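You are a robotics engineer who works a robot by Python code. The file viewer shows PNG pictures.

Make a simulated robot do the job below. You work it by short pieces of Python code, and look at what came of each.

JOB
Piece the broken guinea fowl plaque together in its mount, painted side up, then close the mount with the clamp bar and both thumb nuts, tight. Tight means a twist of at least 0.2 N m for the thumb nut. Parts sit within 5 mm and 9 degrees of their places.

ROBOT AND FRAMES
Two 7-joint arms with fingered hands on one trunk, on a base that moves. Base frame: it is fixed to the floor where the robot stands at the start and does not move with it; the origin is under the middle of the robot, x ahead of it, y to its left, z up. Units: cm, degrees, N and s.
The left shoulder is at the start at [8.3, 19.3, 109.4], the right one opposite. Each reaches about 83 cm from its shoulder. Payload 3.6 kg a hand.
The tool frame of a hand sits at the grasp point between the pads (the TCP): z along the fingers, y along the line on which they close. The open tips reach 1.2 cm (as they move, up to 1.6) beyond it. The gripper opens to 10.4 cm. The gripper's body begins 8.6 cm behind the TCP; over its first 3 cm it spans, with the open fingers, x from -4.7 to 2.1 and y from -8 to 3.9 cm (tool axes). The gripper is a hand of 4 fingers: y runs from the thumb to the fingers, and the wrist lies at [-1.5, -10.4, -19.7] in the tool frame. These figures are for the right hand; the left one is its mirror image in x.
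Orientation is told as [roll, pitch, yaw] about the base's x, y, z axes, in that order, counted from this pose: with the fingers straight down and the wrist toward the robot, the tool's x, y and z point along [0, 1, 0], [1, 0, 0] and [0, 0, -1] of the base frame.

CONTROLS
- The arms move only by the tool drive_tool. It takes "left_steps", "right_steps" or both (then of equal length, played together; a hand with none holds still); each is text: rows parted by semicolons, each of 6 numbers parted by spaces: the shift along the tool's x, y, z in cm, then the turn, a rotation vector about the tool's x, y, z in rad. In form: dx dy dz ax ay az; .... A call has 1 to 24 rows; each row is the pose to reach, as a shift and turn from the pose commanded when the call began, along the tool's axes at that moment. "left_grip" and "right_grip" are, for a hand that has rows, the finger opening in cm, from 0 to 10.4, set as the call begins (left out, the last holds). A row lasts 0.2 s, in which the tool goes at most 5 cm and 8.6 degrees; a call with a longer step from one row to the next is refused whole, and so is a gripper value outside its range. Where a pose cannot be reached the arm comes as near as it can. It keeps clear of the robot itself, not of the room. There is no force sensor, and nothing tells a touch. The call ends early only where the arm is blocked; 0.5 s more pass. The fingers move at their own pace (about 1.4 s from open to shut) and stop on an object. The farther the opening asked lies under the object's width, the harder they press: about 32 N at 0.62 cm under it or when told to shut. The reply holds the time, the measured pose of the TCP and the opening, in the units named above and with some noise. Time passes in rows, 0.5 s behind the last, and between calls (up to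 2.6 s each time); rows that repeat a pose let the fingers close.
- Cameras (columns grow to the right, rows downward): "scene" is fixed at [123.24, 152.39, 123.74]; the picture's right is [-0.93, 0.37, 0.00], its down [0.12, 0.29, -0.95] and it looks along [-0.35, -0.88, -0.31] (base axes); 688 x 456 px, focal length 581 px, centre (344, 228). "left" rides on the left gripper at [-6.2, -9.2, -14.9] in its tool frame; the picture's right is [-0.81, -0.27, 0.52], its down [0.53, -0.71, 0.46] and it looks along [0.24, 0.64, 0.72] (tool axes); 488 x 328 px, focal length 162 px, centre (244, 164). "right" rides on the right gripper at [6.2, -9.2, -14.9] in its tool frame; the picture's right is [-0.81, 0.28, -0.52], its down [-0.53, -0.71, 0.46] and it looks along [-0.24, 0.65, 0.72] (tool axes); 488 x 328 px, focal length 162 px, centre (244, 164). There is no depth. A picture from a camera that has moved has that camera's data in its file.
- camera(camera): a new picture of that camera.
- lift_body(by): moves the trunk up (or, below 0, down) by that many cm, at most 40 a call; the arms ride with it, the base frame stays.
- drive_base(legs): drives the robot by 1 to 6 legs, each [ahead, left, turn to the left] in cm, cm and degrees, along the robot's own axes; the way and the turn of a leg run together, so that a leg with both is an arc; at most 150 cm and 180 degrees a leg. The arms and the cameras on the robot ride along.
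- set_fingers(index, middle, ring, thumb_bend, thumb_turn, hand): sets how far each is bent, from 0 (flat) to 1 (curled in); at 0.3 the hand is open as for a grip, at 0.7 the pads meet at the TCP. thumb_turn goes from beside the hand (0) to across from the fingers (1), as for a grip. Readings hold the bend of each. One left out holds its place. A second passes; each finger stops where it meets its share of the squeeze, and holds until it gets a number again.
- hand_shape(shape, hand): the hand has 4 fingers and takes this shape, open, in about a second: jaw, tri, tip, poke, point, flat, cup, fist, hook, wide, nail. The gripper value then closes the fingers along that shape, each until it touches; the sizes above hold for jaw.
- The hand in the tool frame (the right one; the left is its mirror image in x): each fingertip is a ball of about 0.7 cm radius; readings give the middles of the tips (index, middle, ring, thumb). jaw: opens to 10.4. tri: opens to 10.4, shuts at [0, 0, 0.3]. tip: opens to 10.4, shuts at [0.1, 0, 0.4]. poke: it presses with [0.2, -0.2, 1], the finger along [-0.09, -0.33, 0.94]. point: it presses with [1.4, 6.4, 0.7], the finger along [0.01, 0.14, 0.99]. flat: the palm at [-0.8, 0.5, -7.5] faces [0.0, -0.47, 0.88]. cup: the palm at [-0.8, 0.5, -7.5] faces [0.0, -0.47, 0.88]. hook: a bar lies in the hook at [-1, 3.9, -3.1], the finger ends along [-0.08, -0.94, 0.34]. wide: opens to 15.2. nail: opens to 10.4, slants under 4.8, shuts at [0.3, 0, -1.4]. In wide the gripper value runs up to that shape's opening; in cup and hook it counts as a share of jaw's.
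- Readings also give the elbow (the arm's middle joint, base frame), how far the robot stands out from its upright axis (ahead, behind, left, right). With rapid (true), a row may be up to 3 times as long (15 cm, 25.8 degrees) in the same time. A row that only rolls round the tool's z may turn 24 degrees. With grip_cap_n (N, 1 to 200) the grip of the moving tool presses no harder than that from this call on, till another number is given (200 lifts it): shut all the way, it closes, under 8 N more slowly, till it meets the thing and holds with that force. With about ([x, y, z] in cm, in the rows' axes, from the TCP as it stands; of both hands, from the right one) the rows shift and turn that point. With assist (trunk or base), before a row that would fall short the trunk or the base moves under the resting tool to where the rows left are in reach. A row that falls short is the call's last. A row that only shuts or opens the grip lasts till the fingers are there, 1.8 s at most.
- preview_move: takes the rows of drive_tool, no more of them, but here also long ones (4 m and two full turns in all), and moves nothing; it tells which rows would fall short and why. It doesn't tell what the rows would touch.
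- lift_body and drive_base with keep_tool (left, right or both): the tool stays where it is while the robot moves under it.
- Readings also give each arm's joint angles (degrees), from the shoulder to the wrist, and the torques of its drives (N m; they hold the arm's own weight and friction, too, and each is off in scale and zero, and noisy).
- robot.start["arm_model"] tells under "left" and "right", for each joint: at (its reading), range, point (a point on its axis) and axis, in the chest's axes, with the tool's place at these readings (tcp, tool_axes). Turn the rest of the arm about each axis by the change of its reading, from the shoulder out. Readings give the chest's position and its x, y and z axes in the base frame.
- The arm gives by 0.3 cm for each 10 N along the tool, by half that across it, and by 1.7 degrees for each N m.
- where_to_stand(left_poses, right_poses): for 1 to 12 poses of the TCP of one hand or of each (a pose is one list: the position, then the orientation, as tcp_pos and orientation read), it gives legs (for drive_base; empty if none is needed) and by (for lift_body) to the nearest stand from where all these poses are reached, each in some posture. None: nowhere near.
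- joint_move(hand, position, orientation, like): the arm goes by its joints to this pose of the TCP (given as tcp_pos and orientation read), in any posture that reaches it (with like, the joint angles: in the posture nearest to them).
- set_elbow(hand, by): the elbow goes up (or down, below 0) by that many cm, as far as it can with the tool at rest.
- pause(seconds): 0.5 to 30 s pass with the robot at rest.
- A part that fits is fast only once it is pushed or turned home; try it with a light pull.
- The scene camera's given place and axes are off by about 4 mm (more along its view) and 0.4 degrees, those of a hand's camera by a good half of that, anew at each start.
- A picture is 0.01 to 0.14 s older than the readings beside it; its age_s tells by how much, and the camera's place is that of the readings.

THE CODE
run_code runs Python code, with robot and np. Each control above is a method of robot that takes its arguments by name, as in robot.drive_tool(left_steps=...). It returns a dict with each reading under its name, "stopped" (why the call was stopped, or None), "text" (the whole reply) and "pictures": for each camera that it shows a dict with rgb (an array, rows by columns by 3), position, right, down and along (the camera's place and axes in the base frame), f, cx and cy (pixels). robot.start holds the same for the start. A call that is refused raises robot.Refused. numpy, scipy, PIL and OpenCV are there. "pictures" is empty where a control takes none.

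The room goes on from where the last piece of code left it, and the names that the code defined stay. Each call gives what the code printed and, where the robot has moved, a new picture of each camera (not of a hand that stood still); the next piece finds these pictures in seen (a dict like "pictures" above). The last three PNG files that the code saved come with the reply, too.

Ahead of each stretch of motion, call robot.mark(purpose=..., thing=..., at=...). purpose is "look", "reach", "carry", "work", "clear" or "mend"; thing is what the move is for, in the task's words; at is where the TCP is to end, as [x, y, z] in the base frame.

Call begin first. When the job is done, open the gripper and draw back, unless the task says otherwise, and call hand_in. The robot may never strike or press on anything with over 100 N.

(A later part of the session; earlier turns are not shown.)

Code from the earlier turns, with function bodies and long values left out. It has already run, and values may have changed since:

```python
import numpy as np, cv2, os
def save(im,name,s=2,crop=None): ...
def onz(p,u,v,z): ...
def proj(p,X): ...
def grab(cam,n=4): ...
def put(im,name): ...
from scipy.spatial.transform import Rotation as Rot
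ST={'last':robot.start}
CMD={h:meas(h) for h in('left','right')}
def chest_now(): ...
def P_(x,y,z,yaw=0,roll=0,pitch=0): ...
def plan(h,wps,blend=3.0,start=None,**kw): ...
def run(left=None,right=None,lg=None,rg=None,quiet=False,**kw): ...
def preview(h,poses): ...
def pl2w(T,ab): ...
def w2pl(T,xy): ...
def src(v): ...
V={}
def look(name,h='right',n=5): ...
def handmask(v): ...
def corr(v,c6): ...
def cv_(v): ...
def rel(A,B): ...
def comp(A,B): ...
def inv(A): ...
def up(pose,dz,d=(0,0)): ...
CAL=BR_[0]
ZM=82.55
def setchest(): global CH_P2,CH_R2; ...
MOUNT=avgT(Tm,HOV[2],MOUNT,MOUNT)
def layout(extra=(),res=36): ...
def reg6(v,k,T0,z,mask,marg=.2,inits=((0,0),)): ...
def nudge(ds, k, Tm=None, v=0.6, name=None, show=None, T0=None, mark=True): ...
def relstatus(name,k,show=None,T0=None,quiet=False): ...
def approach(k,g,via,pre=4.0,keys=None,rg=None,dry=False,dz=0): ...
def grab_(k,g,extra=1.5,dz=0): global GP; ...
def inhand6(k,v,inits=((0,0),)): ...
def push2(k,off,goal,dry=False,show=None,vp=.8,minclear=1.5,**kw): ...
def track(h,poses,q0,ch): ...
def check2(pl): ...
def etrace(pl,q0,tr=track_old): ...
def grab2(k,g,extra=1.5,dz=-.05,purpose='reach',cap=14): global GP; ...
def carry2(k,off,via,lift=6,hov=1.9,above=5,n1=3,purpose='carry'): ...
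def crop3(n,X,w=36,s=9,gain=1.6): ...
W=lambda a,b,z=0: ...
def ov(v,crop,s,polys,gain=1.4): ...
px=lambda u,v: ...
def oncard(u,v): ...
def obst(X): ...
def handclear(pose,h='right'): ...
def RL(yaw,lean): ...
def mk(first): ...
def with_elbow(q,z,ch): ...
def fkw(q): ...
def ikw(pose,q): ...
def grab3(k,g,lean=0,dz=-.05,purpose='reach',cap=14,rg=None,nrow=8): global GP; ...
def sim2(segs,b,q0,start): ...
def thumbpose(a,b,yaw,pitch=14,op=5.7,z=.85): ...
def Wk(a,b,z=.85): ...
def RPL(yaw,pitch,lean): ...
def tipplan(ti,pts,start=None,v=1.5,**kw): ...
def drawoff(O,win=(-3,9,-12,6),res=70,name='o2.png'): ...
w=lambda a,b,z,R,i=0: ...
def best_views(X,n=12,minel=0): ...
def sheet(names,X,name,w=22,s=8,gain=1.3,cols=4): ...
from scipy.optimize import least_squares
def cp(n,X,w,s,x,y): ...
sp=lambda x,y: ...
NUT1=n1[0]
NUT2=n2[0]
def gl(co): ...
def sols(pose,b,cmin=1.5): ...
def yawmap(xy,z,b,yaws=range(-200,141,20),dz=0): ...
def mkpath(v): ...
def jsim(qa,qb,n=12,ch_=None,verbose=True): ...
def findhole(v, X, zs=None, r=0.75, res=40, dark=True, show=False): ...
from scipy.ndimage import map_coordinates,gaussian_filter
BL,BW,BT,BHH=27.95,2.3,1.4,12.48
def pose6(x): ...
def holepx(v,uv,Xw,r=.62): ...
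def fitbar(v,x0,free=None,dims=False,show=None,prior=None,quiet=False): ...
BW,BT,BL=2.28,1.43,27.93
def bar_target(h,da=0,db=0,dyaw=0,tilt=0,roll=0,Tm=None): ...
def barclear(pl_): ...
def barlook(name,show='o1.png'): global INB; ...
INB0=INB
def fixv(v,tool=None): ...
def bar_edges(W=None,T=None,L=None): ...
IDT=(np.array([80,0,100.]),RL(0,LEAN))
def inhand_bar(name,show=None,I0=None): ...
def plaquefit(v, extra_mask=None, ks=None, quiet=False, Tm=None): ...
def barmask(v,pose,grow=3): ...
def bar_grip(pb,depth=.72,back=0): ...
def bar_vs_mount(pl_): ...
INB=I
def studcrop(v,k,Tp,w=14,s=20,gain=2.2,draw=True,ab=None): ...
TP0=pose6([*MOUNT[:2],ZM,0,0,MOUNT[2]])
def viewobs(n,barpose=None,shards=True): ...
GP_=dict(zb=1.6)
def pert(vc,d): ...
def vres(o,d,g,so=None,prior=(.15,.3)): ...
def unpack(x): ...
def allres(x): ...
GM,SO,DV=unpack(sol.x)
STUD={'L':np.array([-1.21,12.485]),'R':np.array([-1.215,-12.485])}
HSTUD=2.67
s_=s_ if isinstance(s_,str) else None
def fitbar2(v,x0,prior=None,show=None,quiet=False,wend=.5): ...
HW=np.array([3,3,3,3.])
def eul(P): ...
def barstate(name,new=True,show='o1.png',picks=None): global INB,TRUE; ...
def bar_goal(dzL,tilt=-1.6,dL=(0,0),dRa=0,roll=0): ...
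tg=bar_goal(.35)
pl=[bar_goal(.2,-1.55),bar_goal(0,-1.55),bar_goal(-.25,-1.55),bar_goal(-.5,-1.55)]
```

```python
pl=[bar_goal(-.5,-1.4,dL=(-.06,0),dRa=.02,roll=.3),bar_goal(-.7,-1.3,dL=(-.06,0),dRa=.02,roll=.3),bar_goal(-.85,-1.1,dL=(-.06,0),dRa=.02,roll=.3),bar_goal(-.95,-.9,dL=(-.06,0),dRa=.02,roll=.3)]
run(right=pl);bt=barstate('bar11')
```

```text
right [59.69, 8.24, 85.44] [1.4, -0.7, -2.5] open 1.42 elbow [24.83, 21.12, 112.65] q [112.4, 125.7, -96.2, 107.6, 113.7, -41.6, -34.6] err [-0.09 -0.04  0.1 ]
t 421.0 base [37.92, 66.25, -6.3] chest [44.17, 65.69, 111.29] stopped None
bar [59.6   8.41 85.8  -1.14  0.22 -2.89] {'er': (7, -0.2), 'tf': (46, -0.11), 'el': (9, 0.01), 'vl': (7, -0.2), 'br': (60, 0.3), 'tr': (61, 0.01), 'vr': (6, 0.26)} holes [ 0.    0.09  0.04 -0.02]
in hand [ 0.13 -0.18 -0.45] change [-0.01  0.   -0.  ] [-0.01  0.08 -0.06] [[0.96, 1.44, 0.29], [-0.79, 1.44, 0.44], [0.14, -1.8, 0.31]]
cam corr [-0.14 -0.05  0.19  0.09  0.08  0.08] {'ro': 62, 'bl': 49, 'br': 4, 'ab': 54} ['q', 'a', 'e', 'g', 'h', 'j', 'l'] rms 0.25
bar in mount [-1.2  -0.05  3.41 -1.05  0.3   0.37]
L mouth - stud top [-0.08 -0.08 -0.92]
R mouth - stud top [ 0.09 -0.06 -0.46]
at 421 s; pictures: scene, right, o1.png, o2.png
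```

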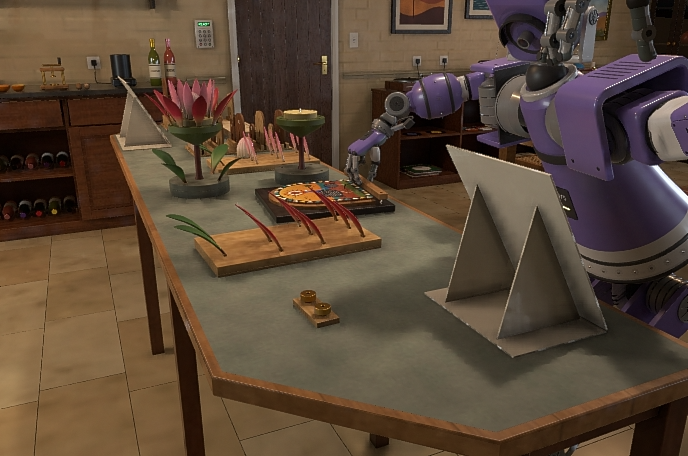

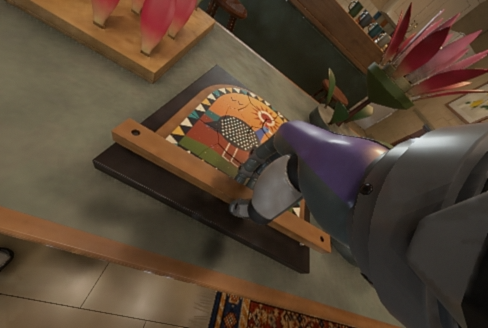

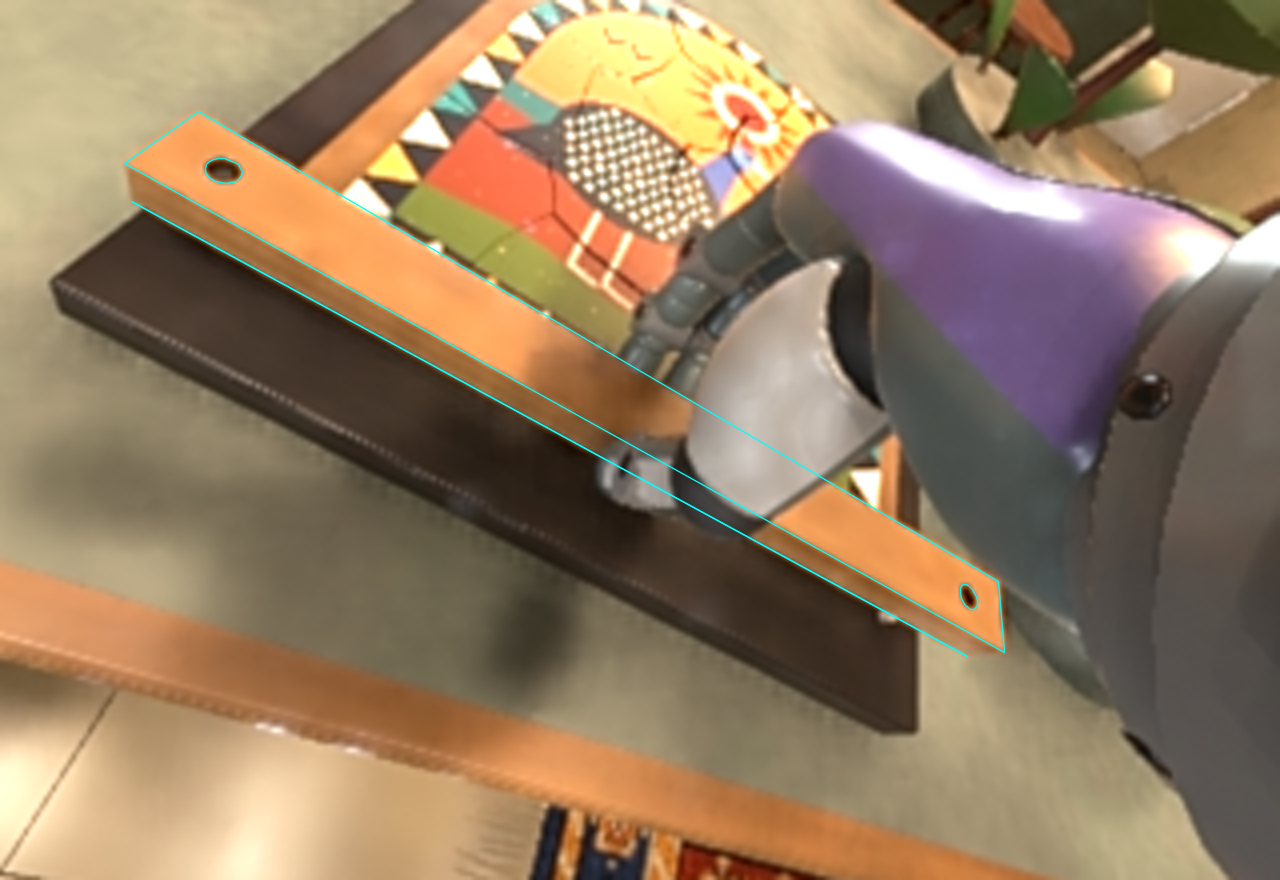

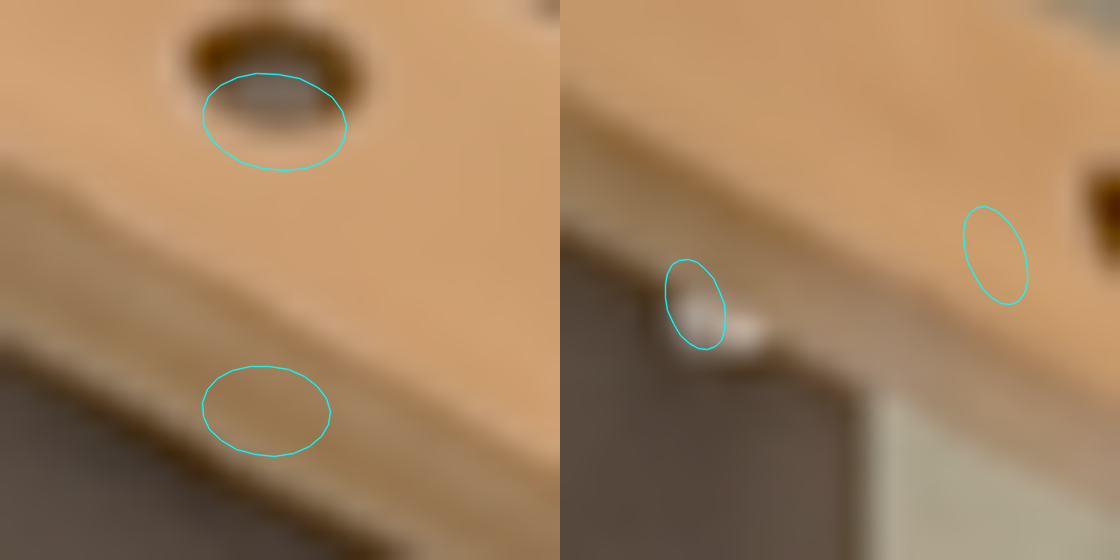

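```python
pl=[bar_goal(-1.08,-.6,dL=(-.06,-.03),dRa=.05,roll=.3),bar_goal(-1.2,-.2,dL=(-.06,-.03),dRa=.05,roll=.3),bar_goal(-1.22,0,dL=(-.06,-.03),dRa=.05,roll=.3)]
run(right=pl,quiet=True);bt=barstate('bar12',show=None)
X=comp(TRUE,CMD['right']);X=X[0]+np.array(ST['last']['right_fingertips'])@X[1].T;print(np.c_[w2pl(MOUNT,X[:,:2]),X[:,2]-ZM])
```

```text
bar [59.6   8.49 85.26 -0.41 -0.1  -3.11] {'er': (7, -0.0), 'tf': (43, -0.11), 'el': (9, -0.08), 'vl': (7, -0.3), 'br': (60, 0.39), 'tr': (62, 0.05), 'vr': (6, 0.3)} holes [ 0.02  0.19 -0.05  0.02]
in hand [ 0.19 -0.18 -0.45] change [0.06 0.01 0.01] [-0.33 -0.31 -0.1 ] [[0.96, 1.44, 0.29], [-0.79, 1.44, 0.44], [0.14, -1.8, 0.31]]
cam corr [-0.23  0.03  0.07 -0.05 -0.14 -0.06] {'ro': 60, 'bl': 50, 'br': 4, 'ab': 54} ['q', 'c', 'a', 'e', 'g', 'm', 'h', 'j', 'l'] rms 0.35
bar in mount [-1.26  0.06  2.81 -0.46 -0.23  0.  ]
L mouth - stud top [-0.05  0.04 -1.39]
R mouth - stud top [-0.04  0.05 -1.19]
[[ 0.36  0.87  2.13]
 [ 0.38 -0.88  1.91]
 [-1.51 -2.82  8.89]
 [-2.87  0.02  2.03]]
at 422 s; pictures: scene, right, o2.png
```

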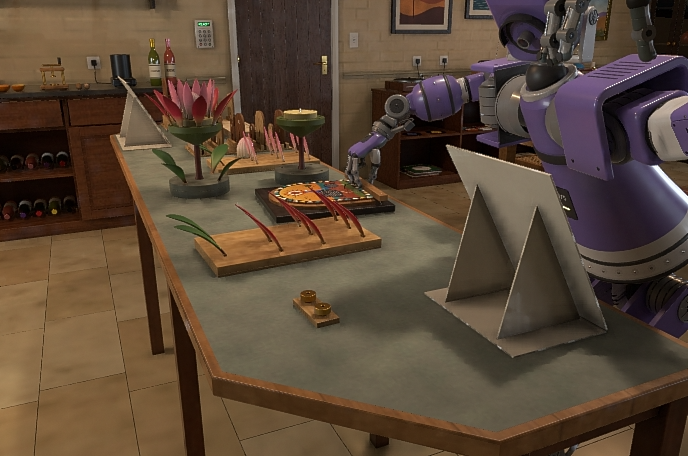

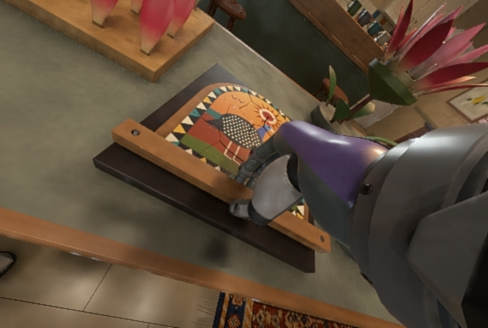

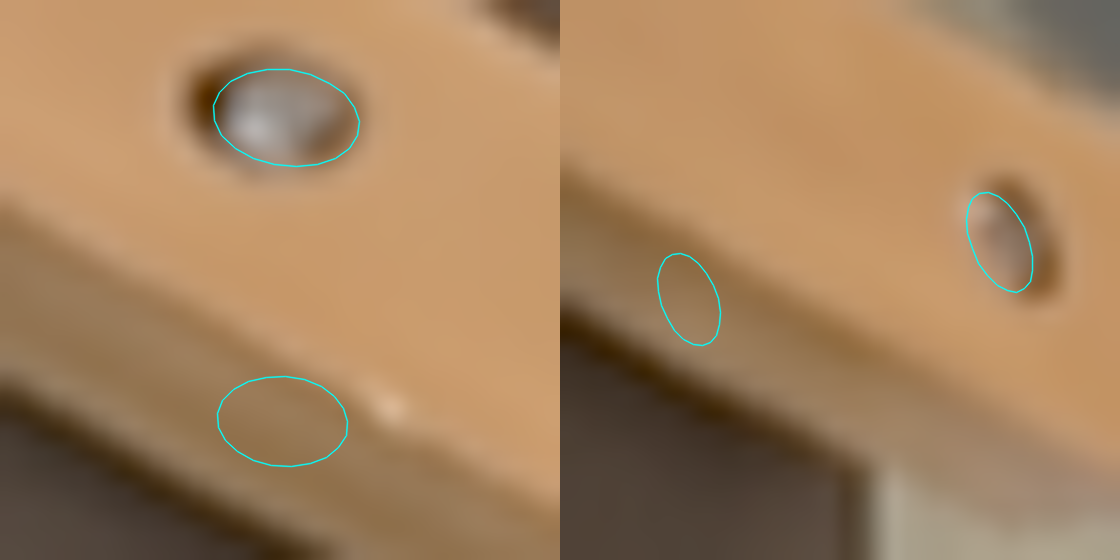

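```python
c0=CMD['right']
robot.mark(purpose='clear',thing='clamp bar',at=(c0[0]+[0,0,.4]).round(1).tolist())
run(right=[up(c0,.1),up(c0,.2),up(c0,.3),up(c0,.4)],rg=4.4)
INBh=INB;INB=rel(CMD['right'],comp(inv(TRUE),bar_target(-.1)))
bt=barstate('bar13')
```

```text
right [59.52, 8.41, 85.21] [2.1, -1.0, -2.8] open 4.26 elbow [25.25, 21.37, 112.68] q [112.9, 125.6, -97.0, 107.1, 114.6, -41.4, -35.2] err [-0.25  0.11  0.  ]
t 424.2 base [37.92, 66.25, -6.3] chest [44.17, 65.7, 111.29] stopped None
bar [59.62  8.48 83.99  0.21  0.17 -2.88] {'er': (7, -0.52), 'tf': (45, -0.2), 'el': (9, 0.01), 'vl': (6, -0.23), 'br': (63, 0.21), 'tr': (67, 0.1), 'vr': (6, -0.04)} holes [-0.03  0.7   0.09  1.32]
in hand [ 0.12 -0.18  1.22] change [ 0.06 -0.02 -0.21] [0.16 0.04 0.24] [[0.86, 2.86, 0.48], [-0.73, 2.87, 0.39], [-0.07, -3.01, 0.28]]
cam corr [-0.21  0.02 -0.   -0.06 -0.06 -0.07] {'ro': 66, 'bl': 50, 'br': 5, 'ab': 51} ['q', 'a', 'e', 'g', 'h', 'j', 'l', 'k'] rms 0.27
bar in mount [-1.24  0.04  1.46  0.16  0.11  0.23]
L mouth - stud top [-0.08  0.03 -2.61]
R mouth - stud top [ 0.02  0.04 -2.68]
at 424 s; pictures: scene, right, o1.png, o2.png
```

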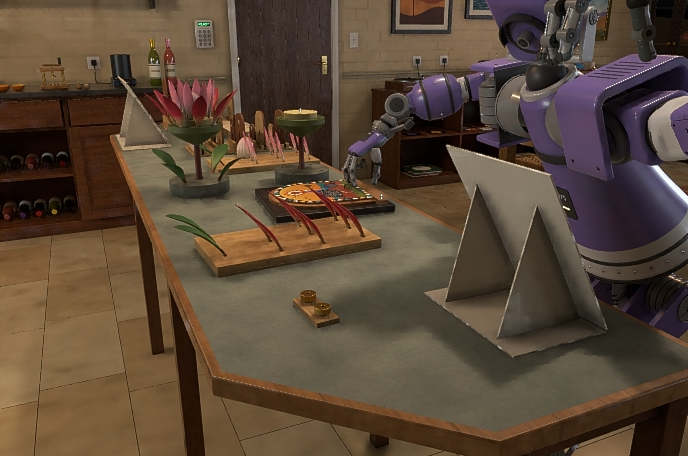

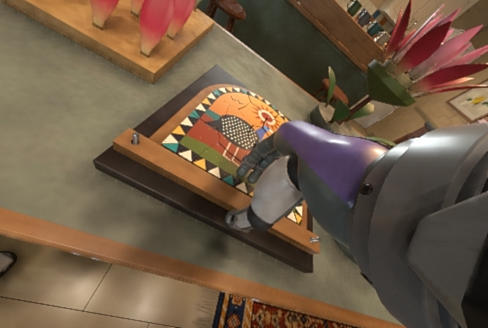

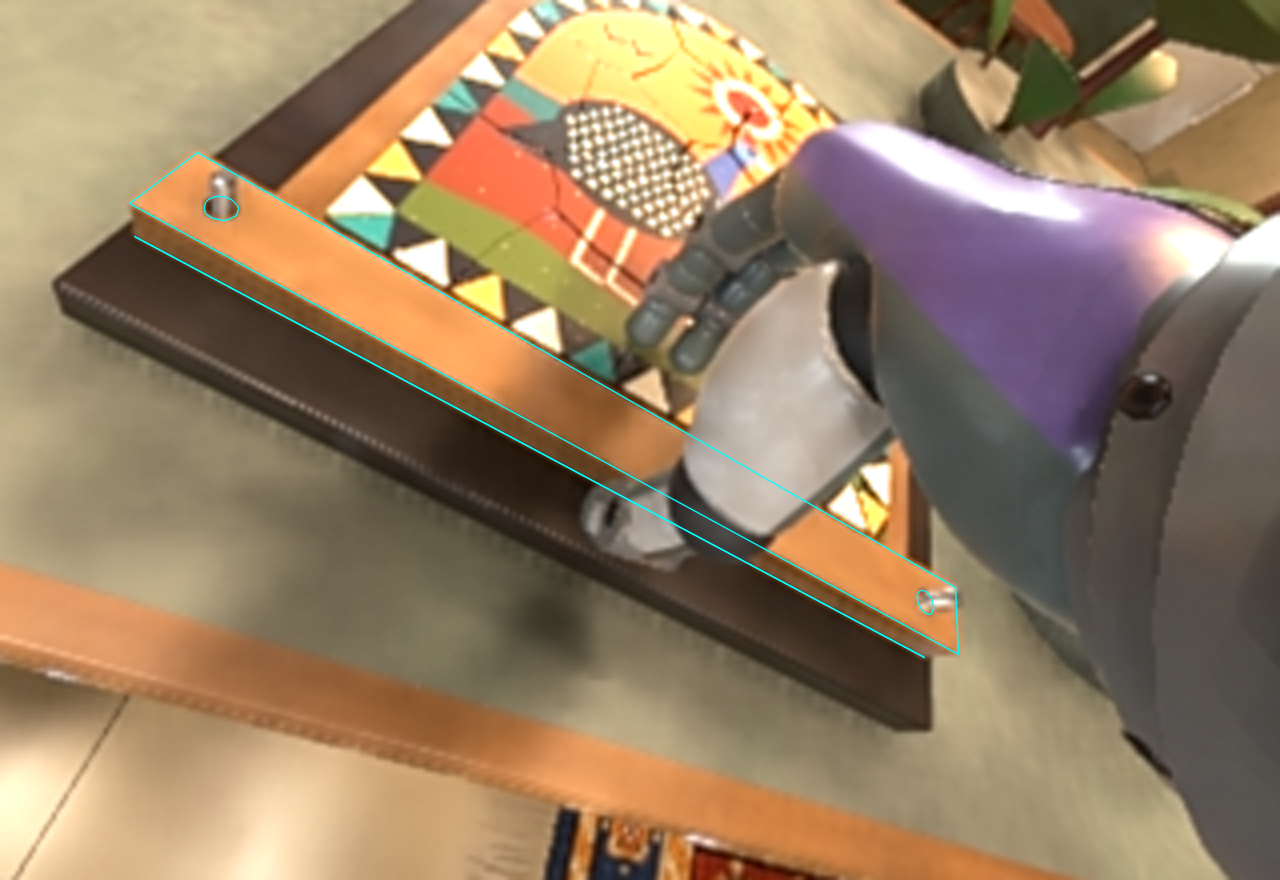

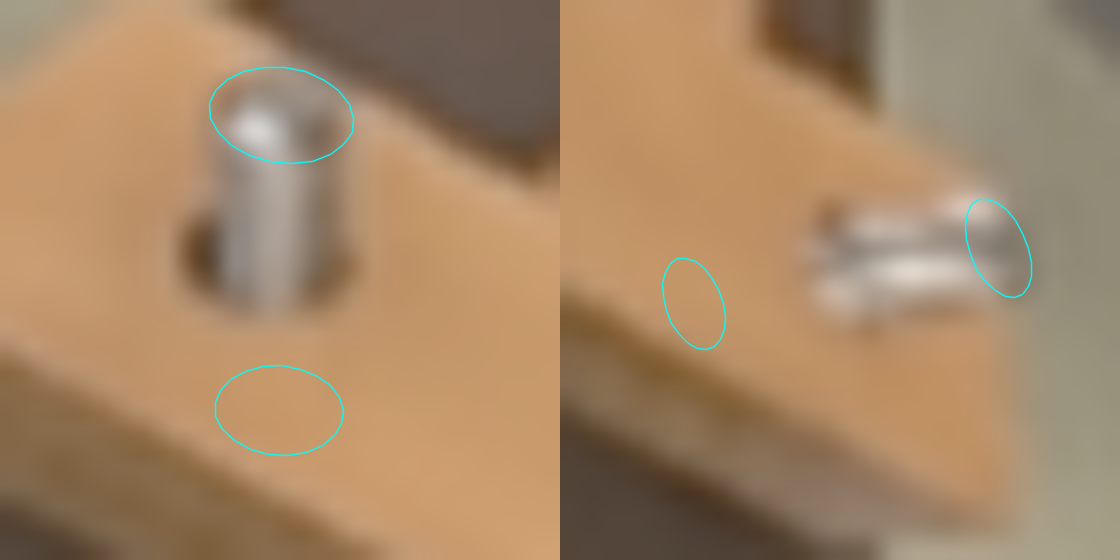

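```python
SW={k:pl2w(MOUNT,v) for k,v in STUD.items()};setchest();b0=ST['last']['robot x, y, heading']
qn=ST['last']['right_joint angles'];ch=chest_now();c0=CMD['right']
for yw in(0,20,35):
    GN1=P_(NUT1[0],NUT1[1],82.76,yw)
    wp=[(c0[0]+[.3,.2,3],c0[1]),P_(69,17,95,0),P_(84,38,97.5,yw*.6),P_(94,57,95,yw),up(GN1,6),up(GN1,2.6)]
    pl=plan('right',wp,blend=4,v0=.8,v1=.8);print(yw,len(pl),check2(pl));etrace(pl,qn)
```

```text
[  6.27   0.14 111.29] 32.56798729859898
ikerr 0.02 {'table': 6.2, 'mount': 3.9, 'A': 15.6, 'B': 24.8, 'petals': 5.9, 'card': 7.3} [112.  13. -86.  92.  44. -81.  75.] min|q6| 42.0
ikerr 0.01 {'table': 6.2, 'mount': 3.9, 'A': 15.6, 'B': 24.8, 'petals': 5.7, 'card': 7.3} [102.  11. -74.  92.  36. -88.  67.] min|q6| 44.0
0 20 5.7
   0 [60.  8. 87.] [112. 126. -94. 107. 115. -44. -34.] [ 25.  21. 113.] (17.0, 'card', 7) 0.0
   3 [67. 15. 93.] [103. 120. -73. 119. 103. -48.  -8.] [ 28.  20. 116.] (17.0, 'card', 7) 0.0
   6 [75. 26. 96.] [ 96. 102. -55. 129.  84. -59.  26.] [ 37.  16. 114.] (17.0, 'card', 7) 0.0
   9 [83. 37. 97.] [100.  70. -50. 128.  68. -84.  46.] [ 53.  17. 107.] (16.5, 'mount', 4) 0.0
   12 [90. 48. 96.] [106.  43. -58. 118.  55. -95.  56.] [ 65.  24. 105.] (13.8, 'mount', 4) 0.0
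   15 [95. 60. 93.] [107.  21. -67. 102.  45. -94.  62.] [ 72.  34. 103.] (8.9, 'petals', 4) 0.0
   18 [95. 67. 87.] [103.  11. -73.  93.  37. -89.  66.] [ 73.  40. 101.] (5.9, 'petals', 4) 0.0
   19 [95. 67. 85.] [102.  11. -74.  92.  36. -88.  67.] [ 73.  40. 100.] (5.7, 'petals', 2) 0.0
ikerr 0.02 {'table': 6.2, 'mount': 3.9, 'A': 15.6, 'B': 24.8, 'petals': 5.9, 'card': 9.8} [112.  18. -86.  93.  51. -67.  54.] min|q6| 42.0
ikerr 0.0 {'table': 6.2, 'mount': 3.9, 'A': 15.6, 'B': 24.8, 'petals': 4.4, 'card': 9.8} [101.  16. -72.  93.  44. -76.  46.] min|q6| 44.0
20 20 4.4
   0 [60.  8. 87.] [112. 126. -94. 107. 115. -44. -34.] [ 25.  21. 113.] (17.0, 'card', 7) 0.0
   3 [67. 15. 93.] [103. 120. -73. 119. 103. -48.  -8.] [ 28.  20. 116.] (17.0, 'card', 7) 0.0
   6 [75. 26. 96.] [ 97. 102. -57. 127.  88. -58.  18.] [ 37.  16. 113.] (17.0, 'card', 7) 0.0
   9 [83. 37. 97.] [101.  73. -51. 125.  75. -77.  32.] [ 52.  16. 108.] (17.0, 'card', 7) 0.0
   12 [90. 48. 96.] [105.  47. -58. 116.  64. -84.  39.] [ 64.  23. 105.] (14.1, 'mount', 4) 0.0
   15 [95. 60. 93.] [107.  26. -65. 101.  54. -82.  41.] [ 71.  32. 103.] (9.4, 'petals', 2) 0.0
   18 [95. 67. 87.] [103.  16. -71.  93.  45. -77.  46.] [ 72.  37. 101.] (5.2, 'petals', 2) 0.0
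   19 [95. 67. 85.] [101.  16. -72.  93.  44. -76.  46.] [ 72.  37. 100.] (4.4, 'petals', 2) 0.0
ikerr 0.02 {'table': 6.2, 'mount': 3.9, 'A': 15.6, 'B': 24.8, 'petals': 5.9, 'card': 10.4} [113.  20. -86.  91.  61. -59.  34.] min|q6| 42.0
ikerr 0.0 {'table': 6.2, 'mount': 3.9, 'A': 15.6, 'B': 24.8, 'petals': 4.0, 'card': 10.4} [102.  18. -71.  91.  54. -68.  27.] min|q6| 44.0
35 20 4.0
   0 [60.  8. 87.] [112. 126. -94. 107. 115. -44. -34.] [ 25.  21. 113.] (17.0, 'card', 7) 0.0
   3 [67. 15. 93.] [103. 120. -73. 119. 103. -48.  -8.] [ 28.  20. 116.] (17.0, 'card', 7) 0.0
   6 [75. 26. 96.] [ 98. 102. -58. 126.  92. -58.  12.] [ 37.  16. 113.] (17.0, 'card', 7) 0.0
   9 [83. 37. 97.] [101.  74. -52. 122.  81. -73.  21.] [ 51.  16. 108.] (17.0, 'card', 7) 0.0
   12 [90. 48. 96.] [106.  49. -58. 113.  72. -78.  24.] [ 63.  22. 105.] (14.4, 'mount', 4) 0.0
   15 [95. 60. 93.] [107.  28. -65.  98.  64. -75.  23.] [ 70.  31. 104.] (9.4, 'petals', 2) 0.0
   18 [95. 67. 87.] [103.  18. -70.  91.  55. -70.  27.] [ 72.  36. 101.] (4.9, 'petals', 2) 0.0
   19 [95. 67. 85.] [102.  18. -71.  91.  54. -68.  27.] [ 72.  36. 100.] (4.0, 'petals', 2) 0.0
at 424 s; pictures: none, as the robot has not moved
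```

```python
GN1=P_(NUT1[0],NUT1[1],82.76,3)
wp=[(c0[0]+[.3,.2,3],c0[1]),P_(69,17,95,0),P_(84,38,97.5,2),P_(94,57,95,3),up(GN1,6),up(GN1,2.4)]
pl=plan('right',wp,blend=4,v0=.8,v1=.8);print(len(pl),check2(pl+[GN1]),preview('right',pl).split('\n')[0])
robot.mark(purpose='reach',thing='first thumb nut',at=GN1[0].round(1).tolist())
run(right=pl)
V['nut0']=fixv(look('nut0',n=8));v=V['nut0'];print(ST['last']['right_fingertips'])
save(np.clip(src(v)*1.5,0,255).astype(np.uint8),'o1.png',8,(160,130,310,250))
```

```text
ikerr 0.02 {'table': 3.6, 'mount': 3.9, 'A': 15.6, 'B': 24.8, 'petals': 5.6, 'card': 7.7} [110.  14. -88.  92.  43. -77.  73.] min|q6| 42.0
ikerr 0.01 {'table': 3.6, 'mount': 3.9, 'A': 15.6, 'B': 24.8, 'petals': 3.9, 'card': 7.7} [100.  12. -75.  92.  34. -83.  64.] min|q6| 44.0
20 3.9 every row is in reach
right [95.35, 66.89, 85.28] [-0.2, -0.1, 3.1] open 4.26 elbow [72.94, 39.02, 101.05] q [104.3, 12.6, -76.8, 92.8, 38.5, -84.3, 65.8] err [-0.14  0.03  0.12]
t 428.7 base [37.92, 66.25, -6.3] chest [44.16, 65.69, 111.32] stopped None
[[0.86, 2.86, 0.48], [-0.73, 2.87, 0.39], [-2.46, -0.71, -5.5], [-0.07, -3.01, 0.28]]
at 429 s; pictures: scene, right, o1.png
```

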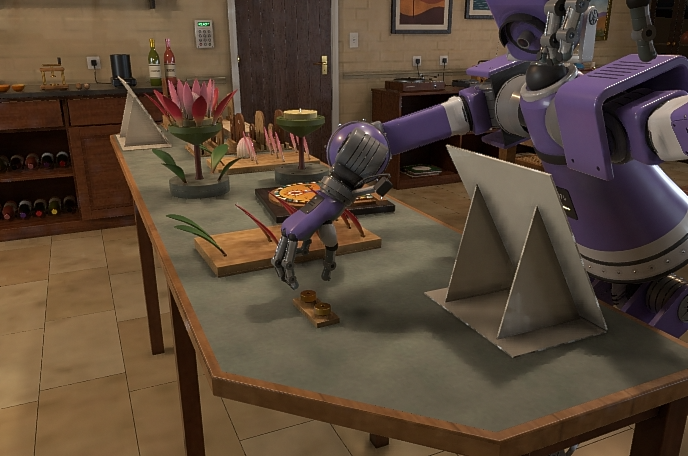

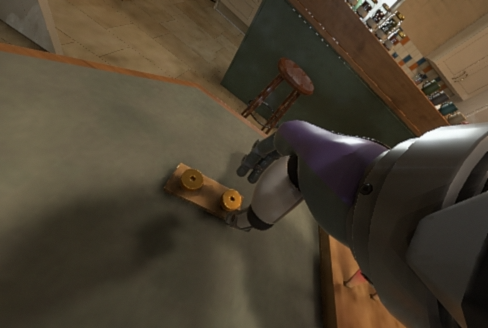

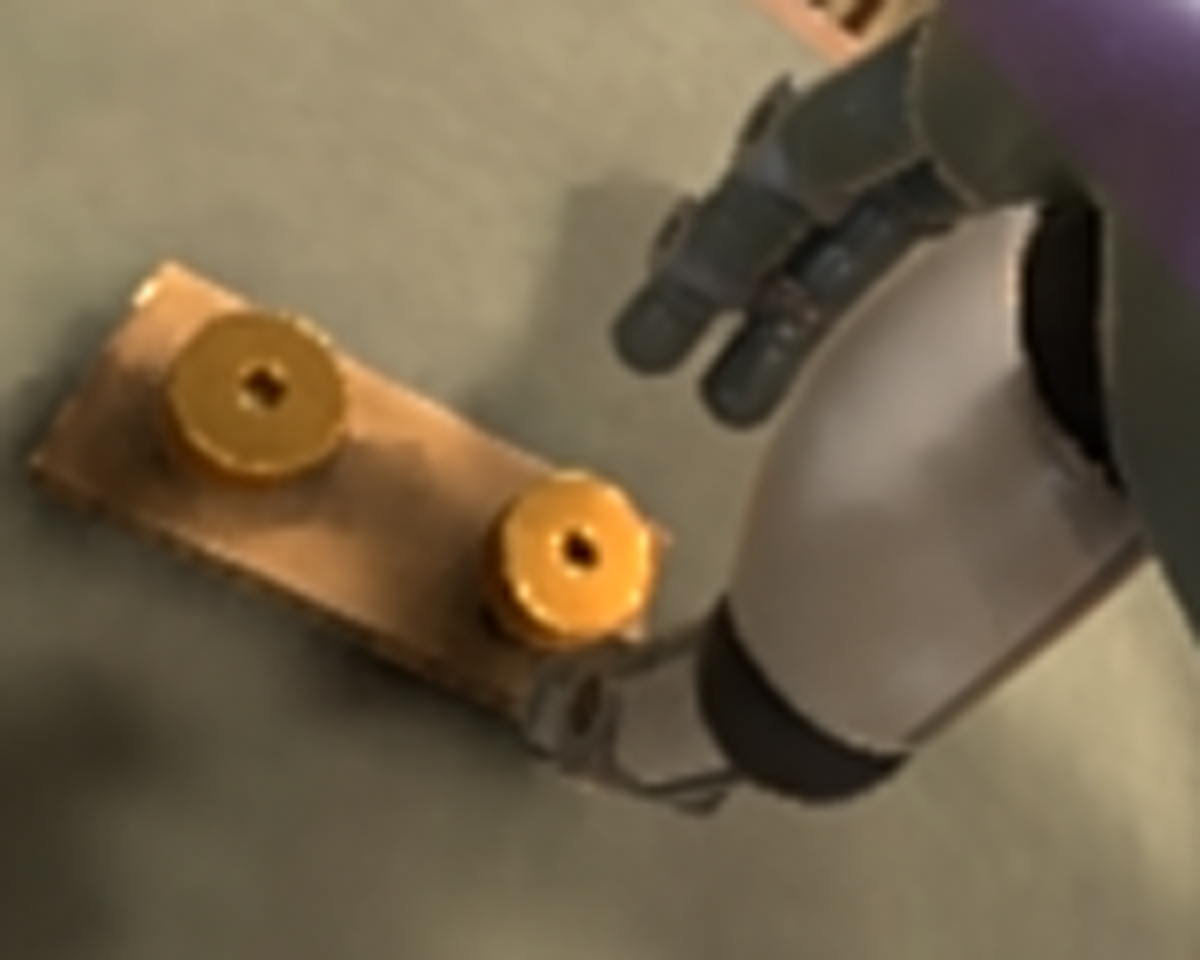

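```python
vc=cv_(v);a1=onz(vc,160+579/8,130+551/8,82.95);a2=onz(vc,160+263/8,130+386/8,82.95);print(a1,a2,np.linalg.norm(a1-a2),np.linalg.norm(NUT1-NUT2),NUT1,NUT2)
def nutcurves(P,R=1.32,H=1.05):
    p,Rm=P;ring=lambda r,z:[p+Rm@np.array([r*np.cos(t_),r*np.sin(t_),z]) for t_ in np.arange(0,6.28,.2)]
    return [ring(R,0),ring(.32,0),ring(R,-H)]
put(ov(vc,(160,130,310,250),8,nutcurves((a1,np.eye(3)))+nutcurves((a2,np.eye(3))),1.5),'o1.png')
s=grab('scene',10);V['s_n0']=s;sc=corr(s,CAL['scene']);tp=CMD['right'][0]+np.array(ST['last']['right_fingertips'])@CMD['right'][1].T
u=proj(sc,a1).round().astype(int);put(ov(sc,(u[0]-45,u[1]-45,u[0]+45,u[1]+30),12,nutcurves((a1,np.eye(3)))+nutcurves((a2,np.eye(3)))+[[x+.5*(np.cos(t_)*sc['right']+np.sin(t_)*sc['down']) for t_ in np.arange(0,6.28,.4)] for x in tp[[0,1,3]]],1.6),'o2.png')
```

```text
[95.54 66.95 82.95] [95.01 72.44 82.95] 5.515332051708554 5.527562314947462 [95.49 66.86 82.93] [94.92 72.36 82.96]
at 429 s; pictures: o1.png, o2.png
```

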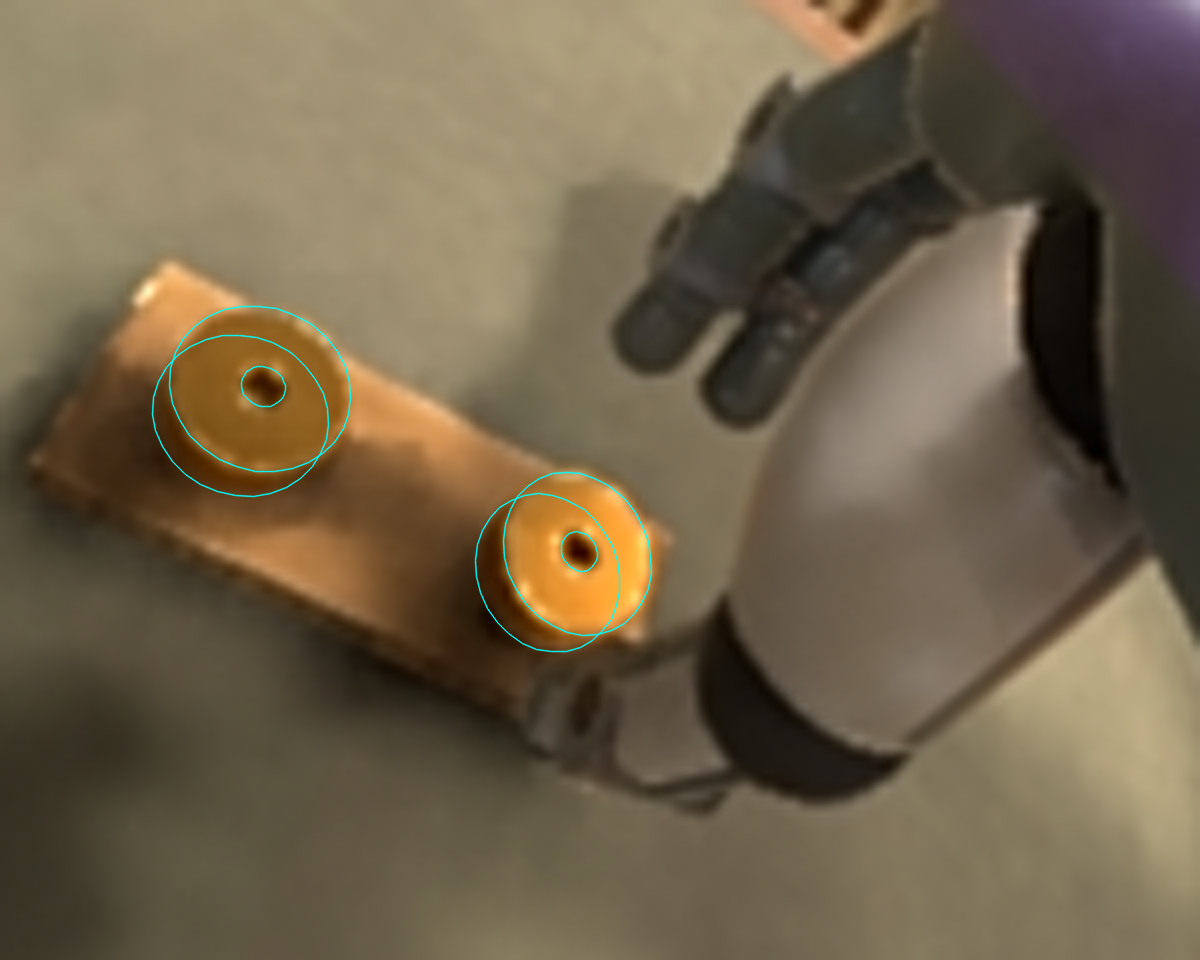

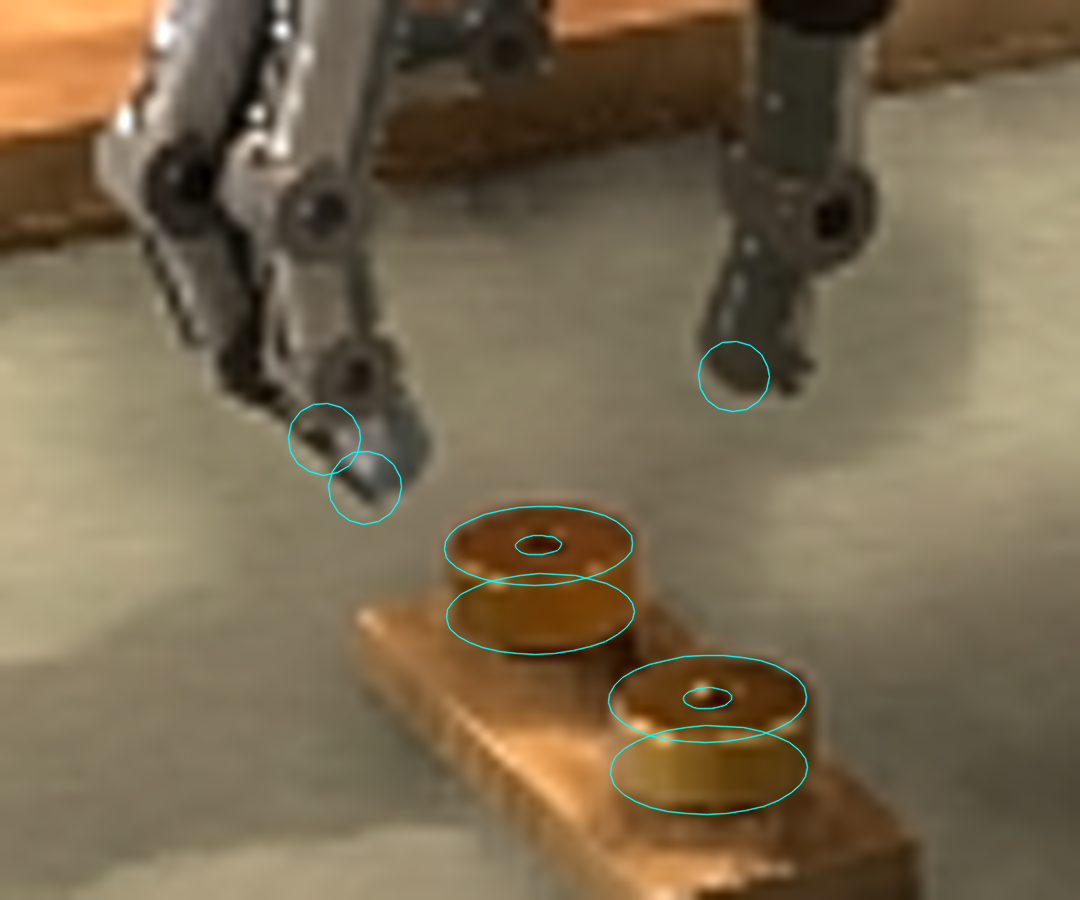

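```python
GN1=P_(95.53,66.92,82.5,3)
pl=plan('right',[GN1],v=1.0,v0=.8,v1=.4)
run(right=pl,quiet=True);V['nutpre']=fixv(look('nutpre',n=6))
run(right=[GN1]*7,rg=0,grip_cap_n=20)
t=ST['last'];print(t['right_opening'],t['right_fingertips'],t['right_bend'])
V['nutg']=fixv(look('nutg',n=8));P1=(a1,np.eye(3))
put(np.hstack([ov(cv_(V[n]),(200,150,280,230),9,nutcurves(P1)[:2],1.6) for n in('nutpre','nutg')]),'o1.png')
s=grab('scene',10);sc=corr(s,CAL['scene']);put(ov(sc,(u[0]-40,u[1]-40,u[0]+40,u[1]+25),12,[],1.7),'o2.png')
```

```text
right [95.38, 66.93, 82.51] [-0.1, -0.1, 3.1] open 1.39 elbow [72.47, 38.95, 99.79] q [101.6, 12.3, -78.1, 91.2, 35.8, -81.7, 66.1] err [-0.15  0.01  0.01]
t 432.2 base [37.92, 66.25, -6.3] chest [44.16, 65.7, 111.32] stopped None
1.39 [[0.89, 1.13, 0.38], [-0.89, 1.42, 0.37], [-2.58, -0.62, -6.34], [0.02, -1.78, 0.29]] [0.66, 0.64, 1.0, 0.62, 1.0]
at 432 s; pictures: scene, right, o1.png, o2.png
```

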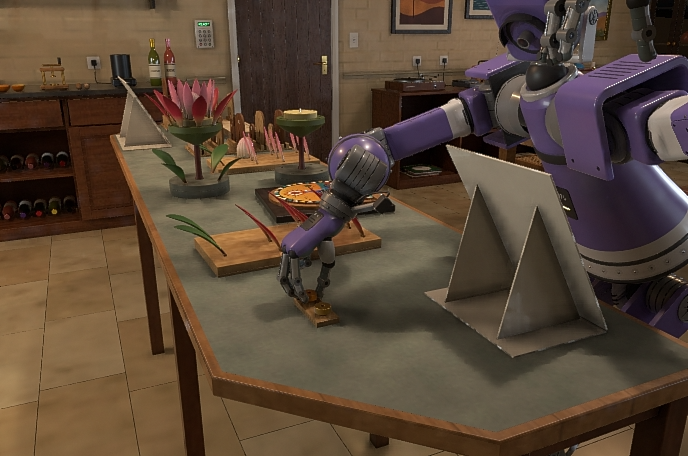

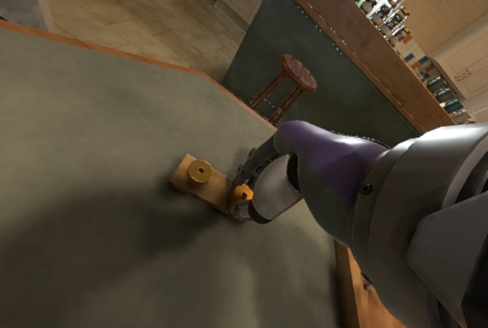

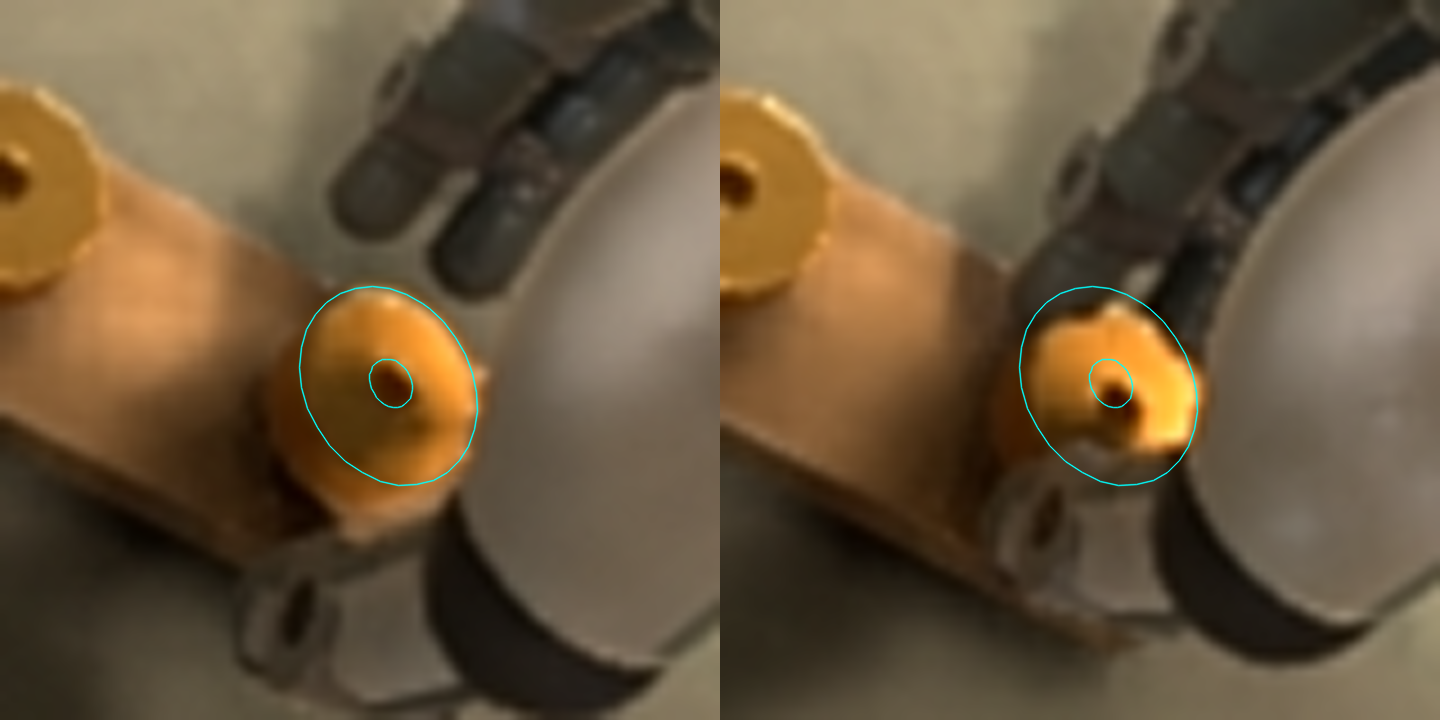

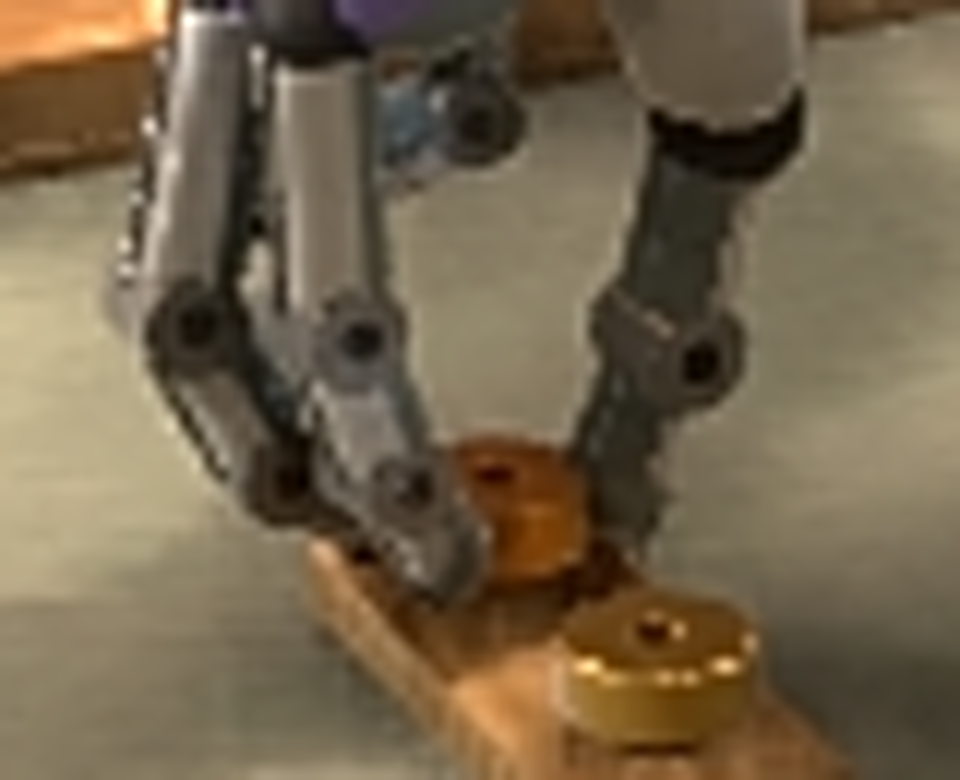

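```python
pl=[up(GN1,z) for z in(.25,.7,1.3,2.0,2.6)]
robot.mark(purpose='carry',thing='first thumb nut',at=[round(SW['R'][0],1),round(SW['R'][1],1),86.2])
run(right=pl);t=ST['last'];print(t['right_opening'],t['right_fingertips'])
V['nut1']=fixv(look('nut1',n=10))
put(np.hstack([ov(cv_(V[n]),(170,150,280,240),7,[],1.6) for n in('nutg','nut1')]),'o1.png')
s=grab('scene',12);V['s_n1']=s;sc=corr(s,CAL['scene']);put(ov(sc,(u[0]-40,u[1]-45,u[0]+45,u[1]+40),12,[],1.7),'o2.png')
```

```text
right [95.36, 66.82, 85.08] [-0.1, -0.1, 3.1] open 1.4 elbow [72.63, 38.88, 100.65] q [103.5, 12.5, -76.1, 92.6, 37.8, -84.5, 65.3] err [-0.17 -0.1  -0.02]
t 433.7 base [37.92, 66.25, -6.3] chest [44.16, 65.7, 111.32] stopped None
1.4 [[0.87, 1.13, 0.48], [-0.89, 1.42, 0.37], [-2.66, -0.46, -6.63], [0.11, -1.72, 0.3]]
at 434 s; pictures: scene, right, o1.png, o2.png
```

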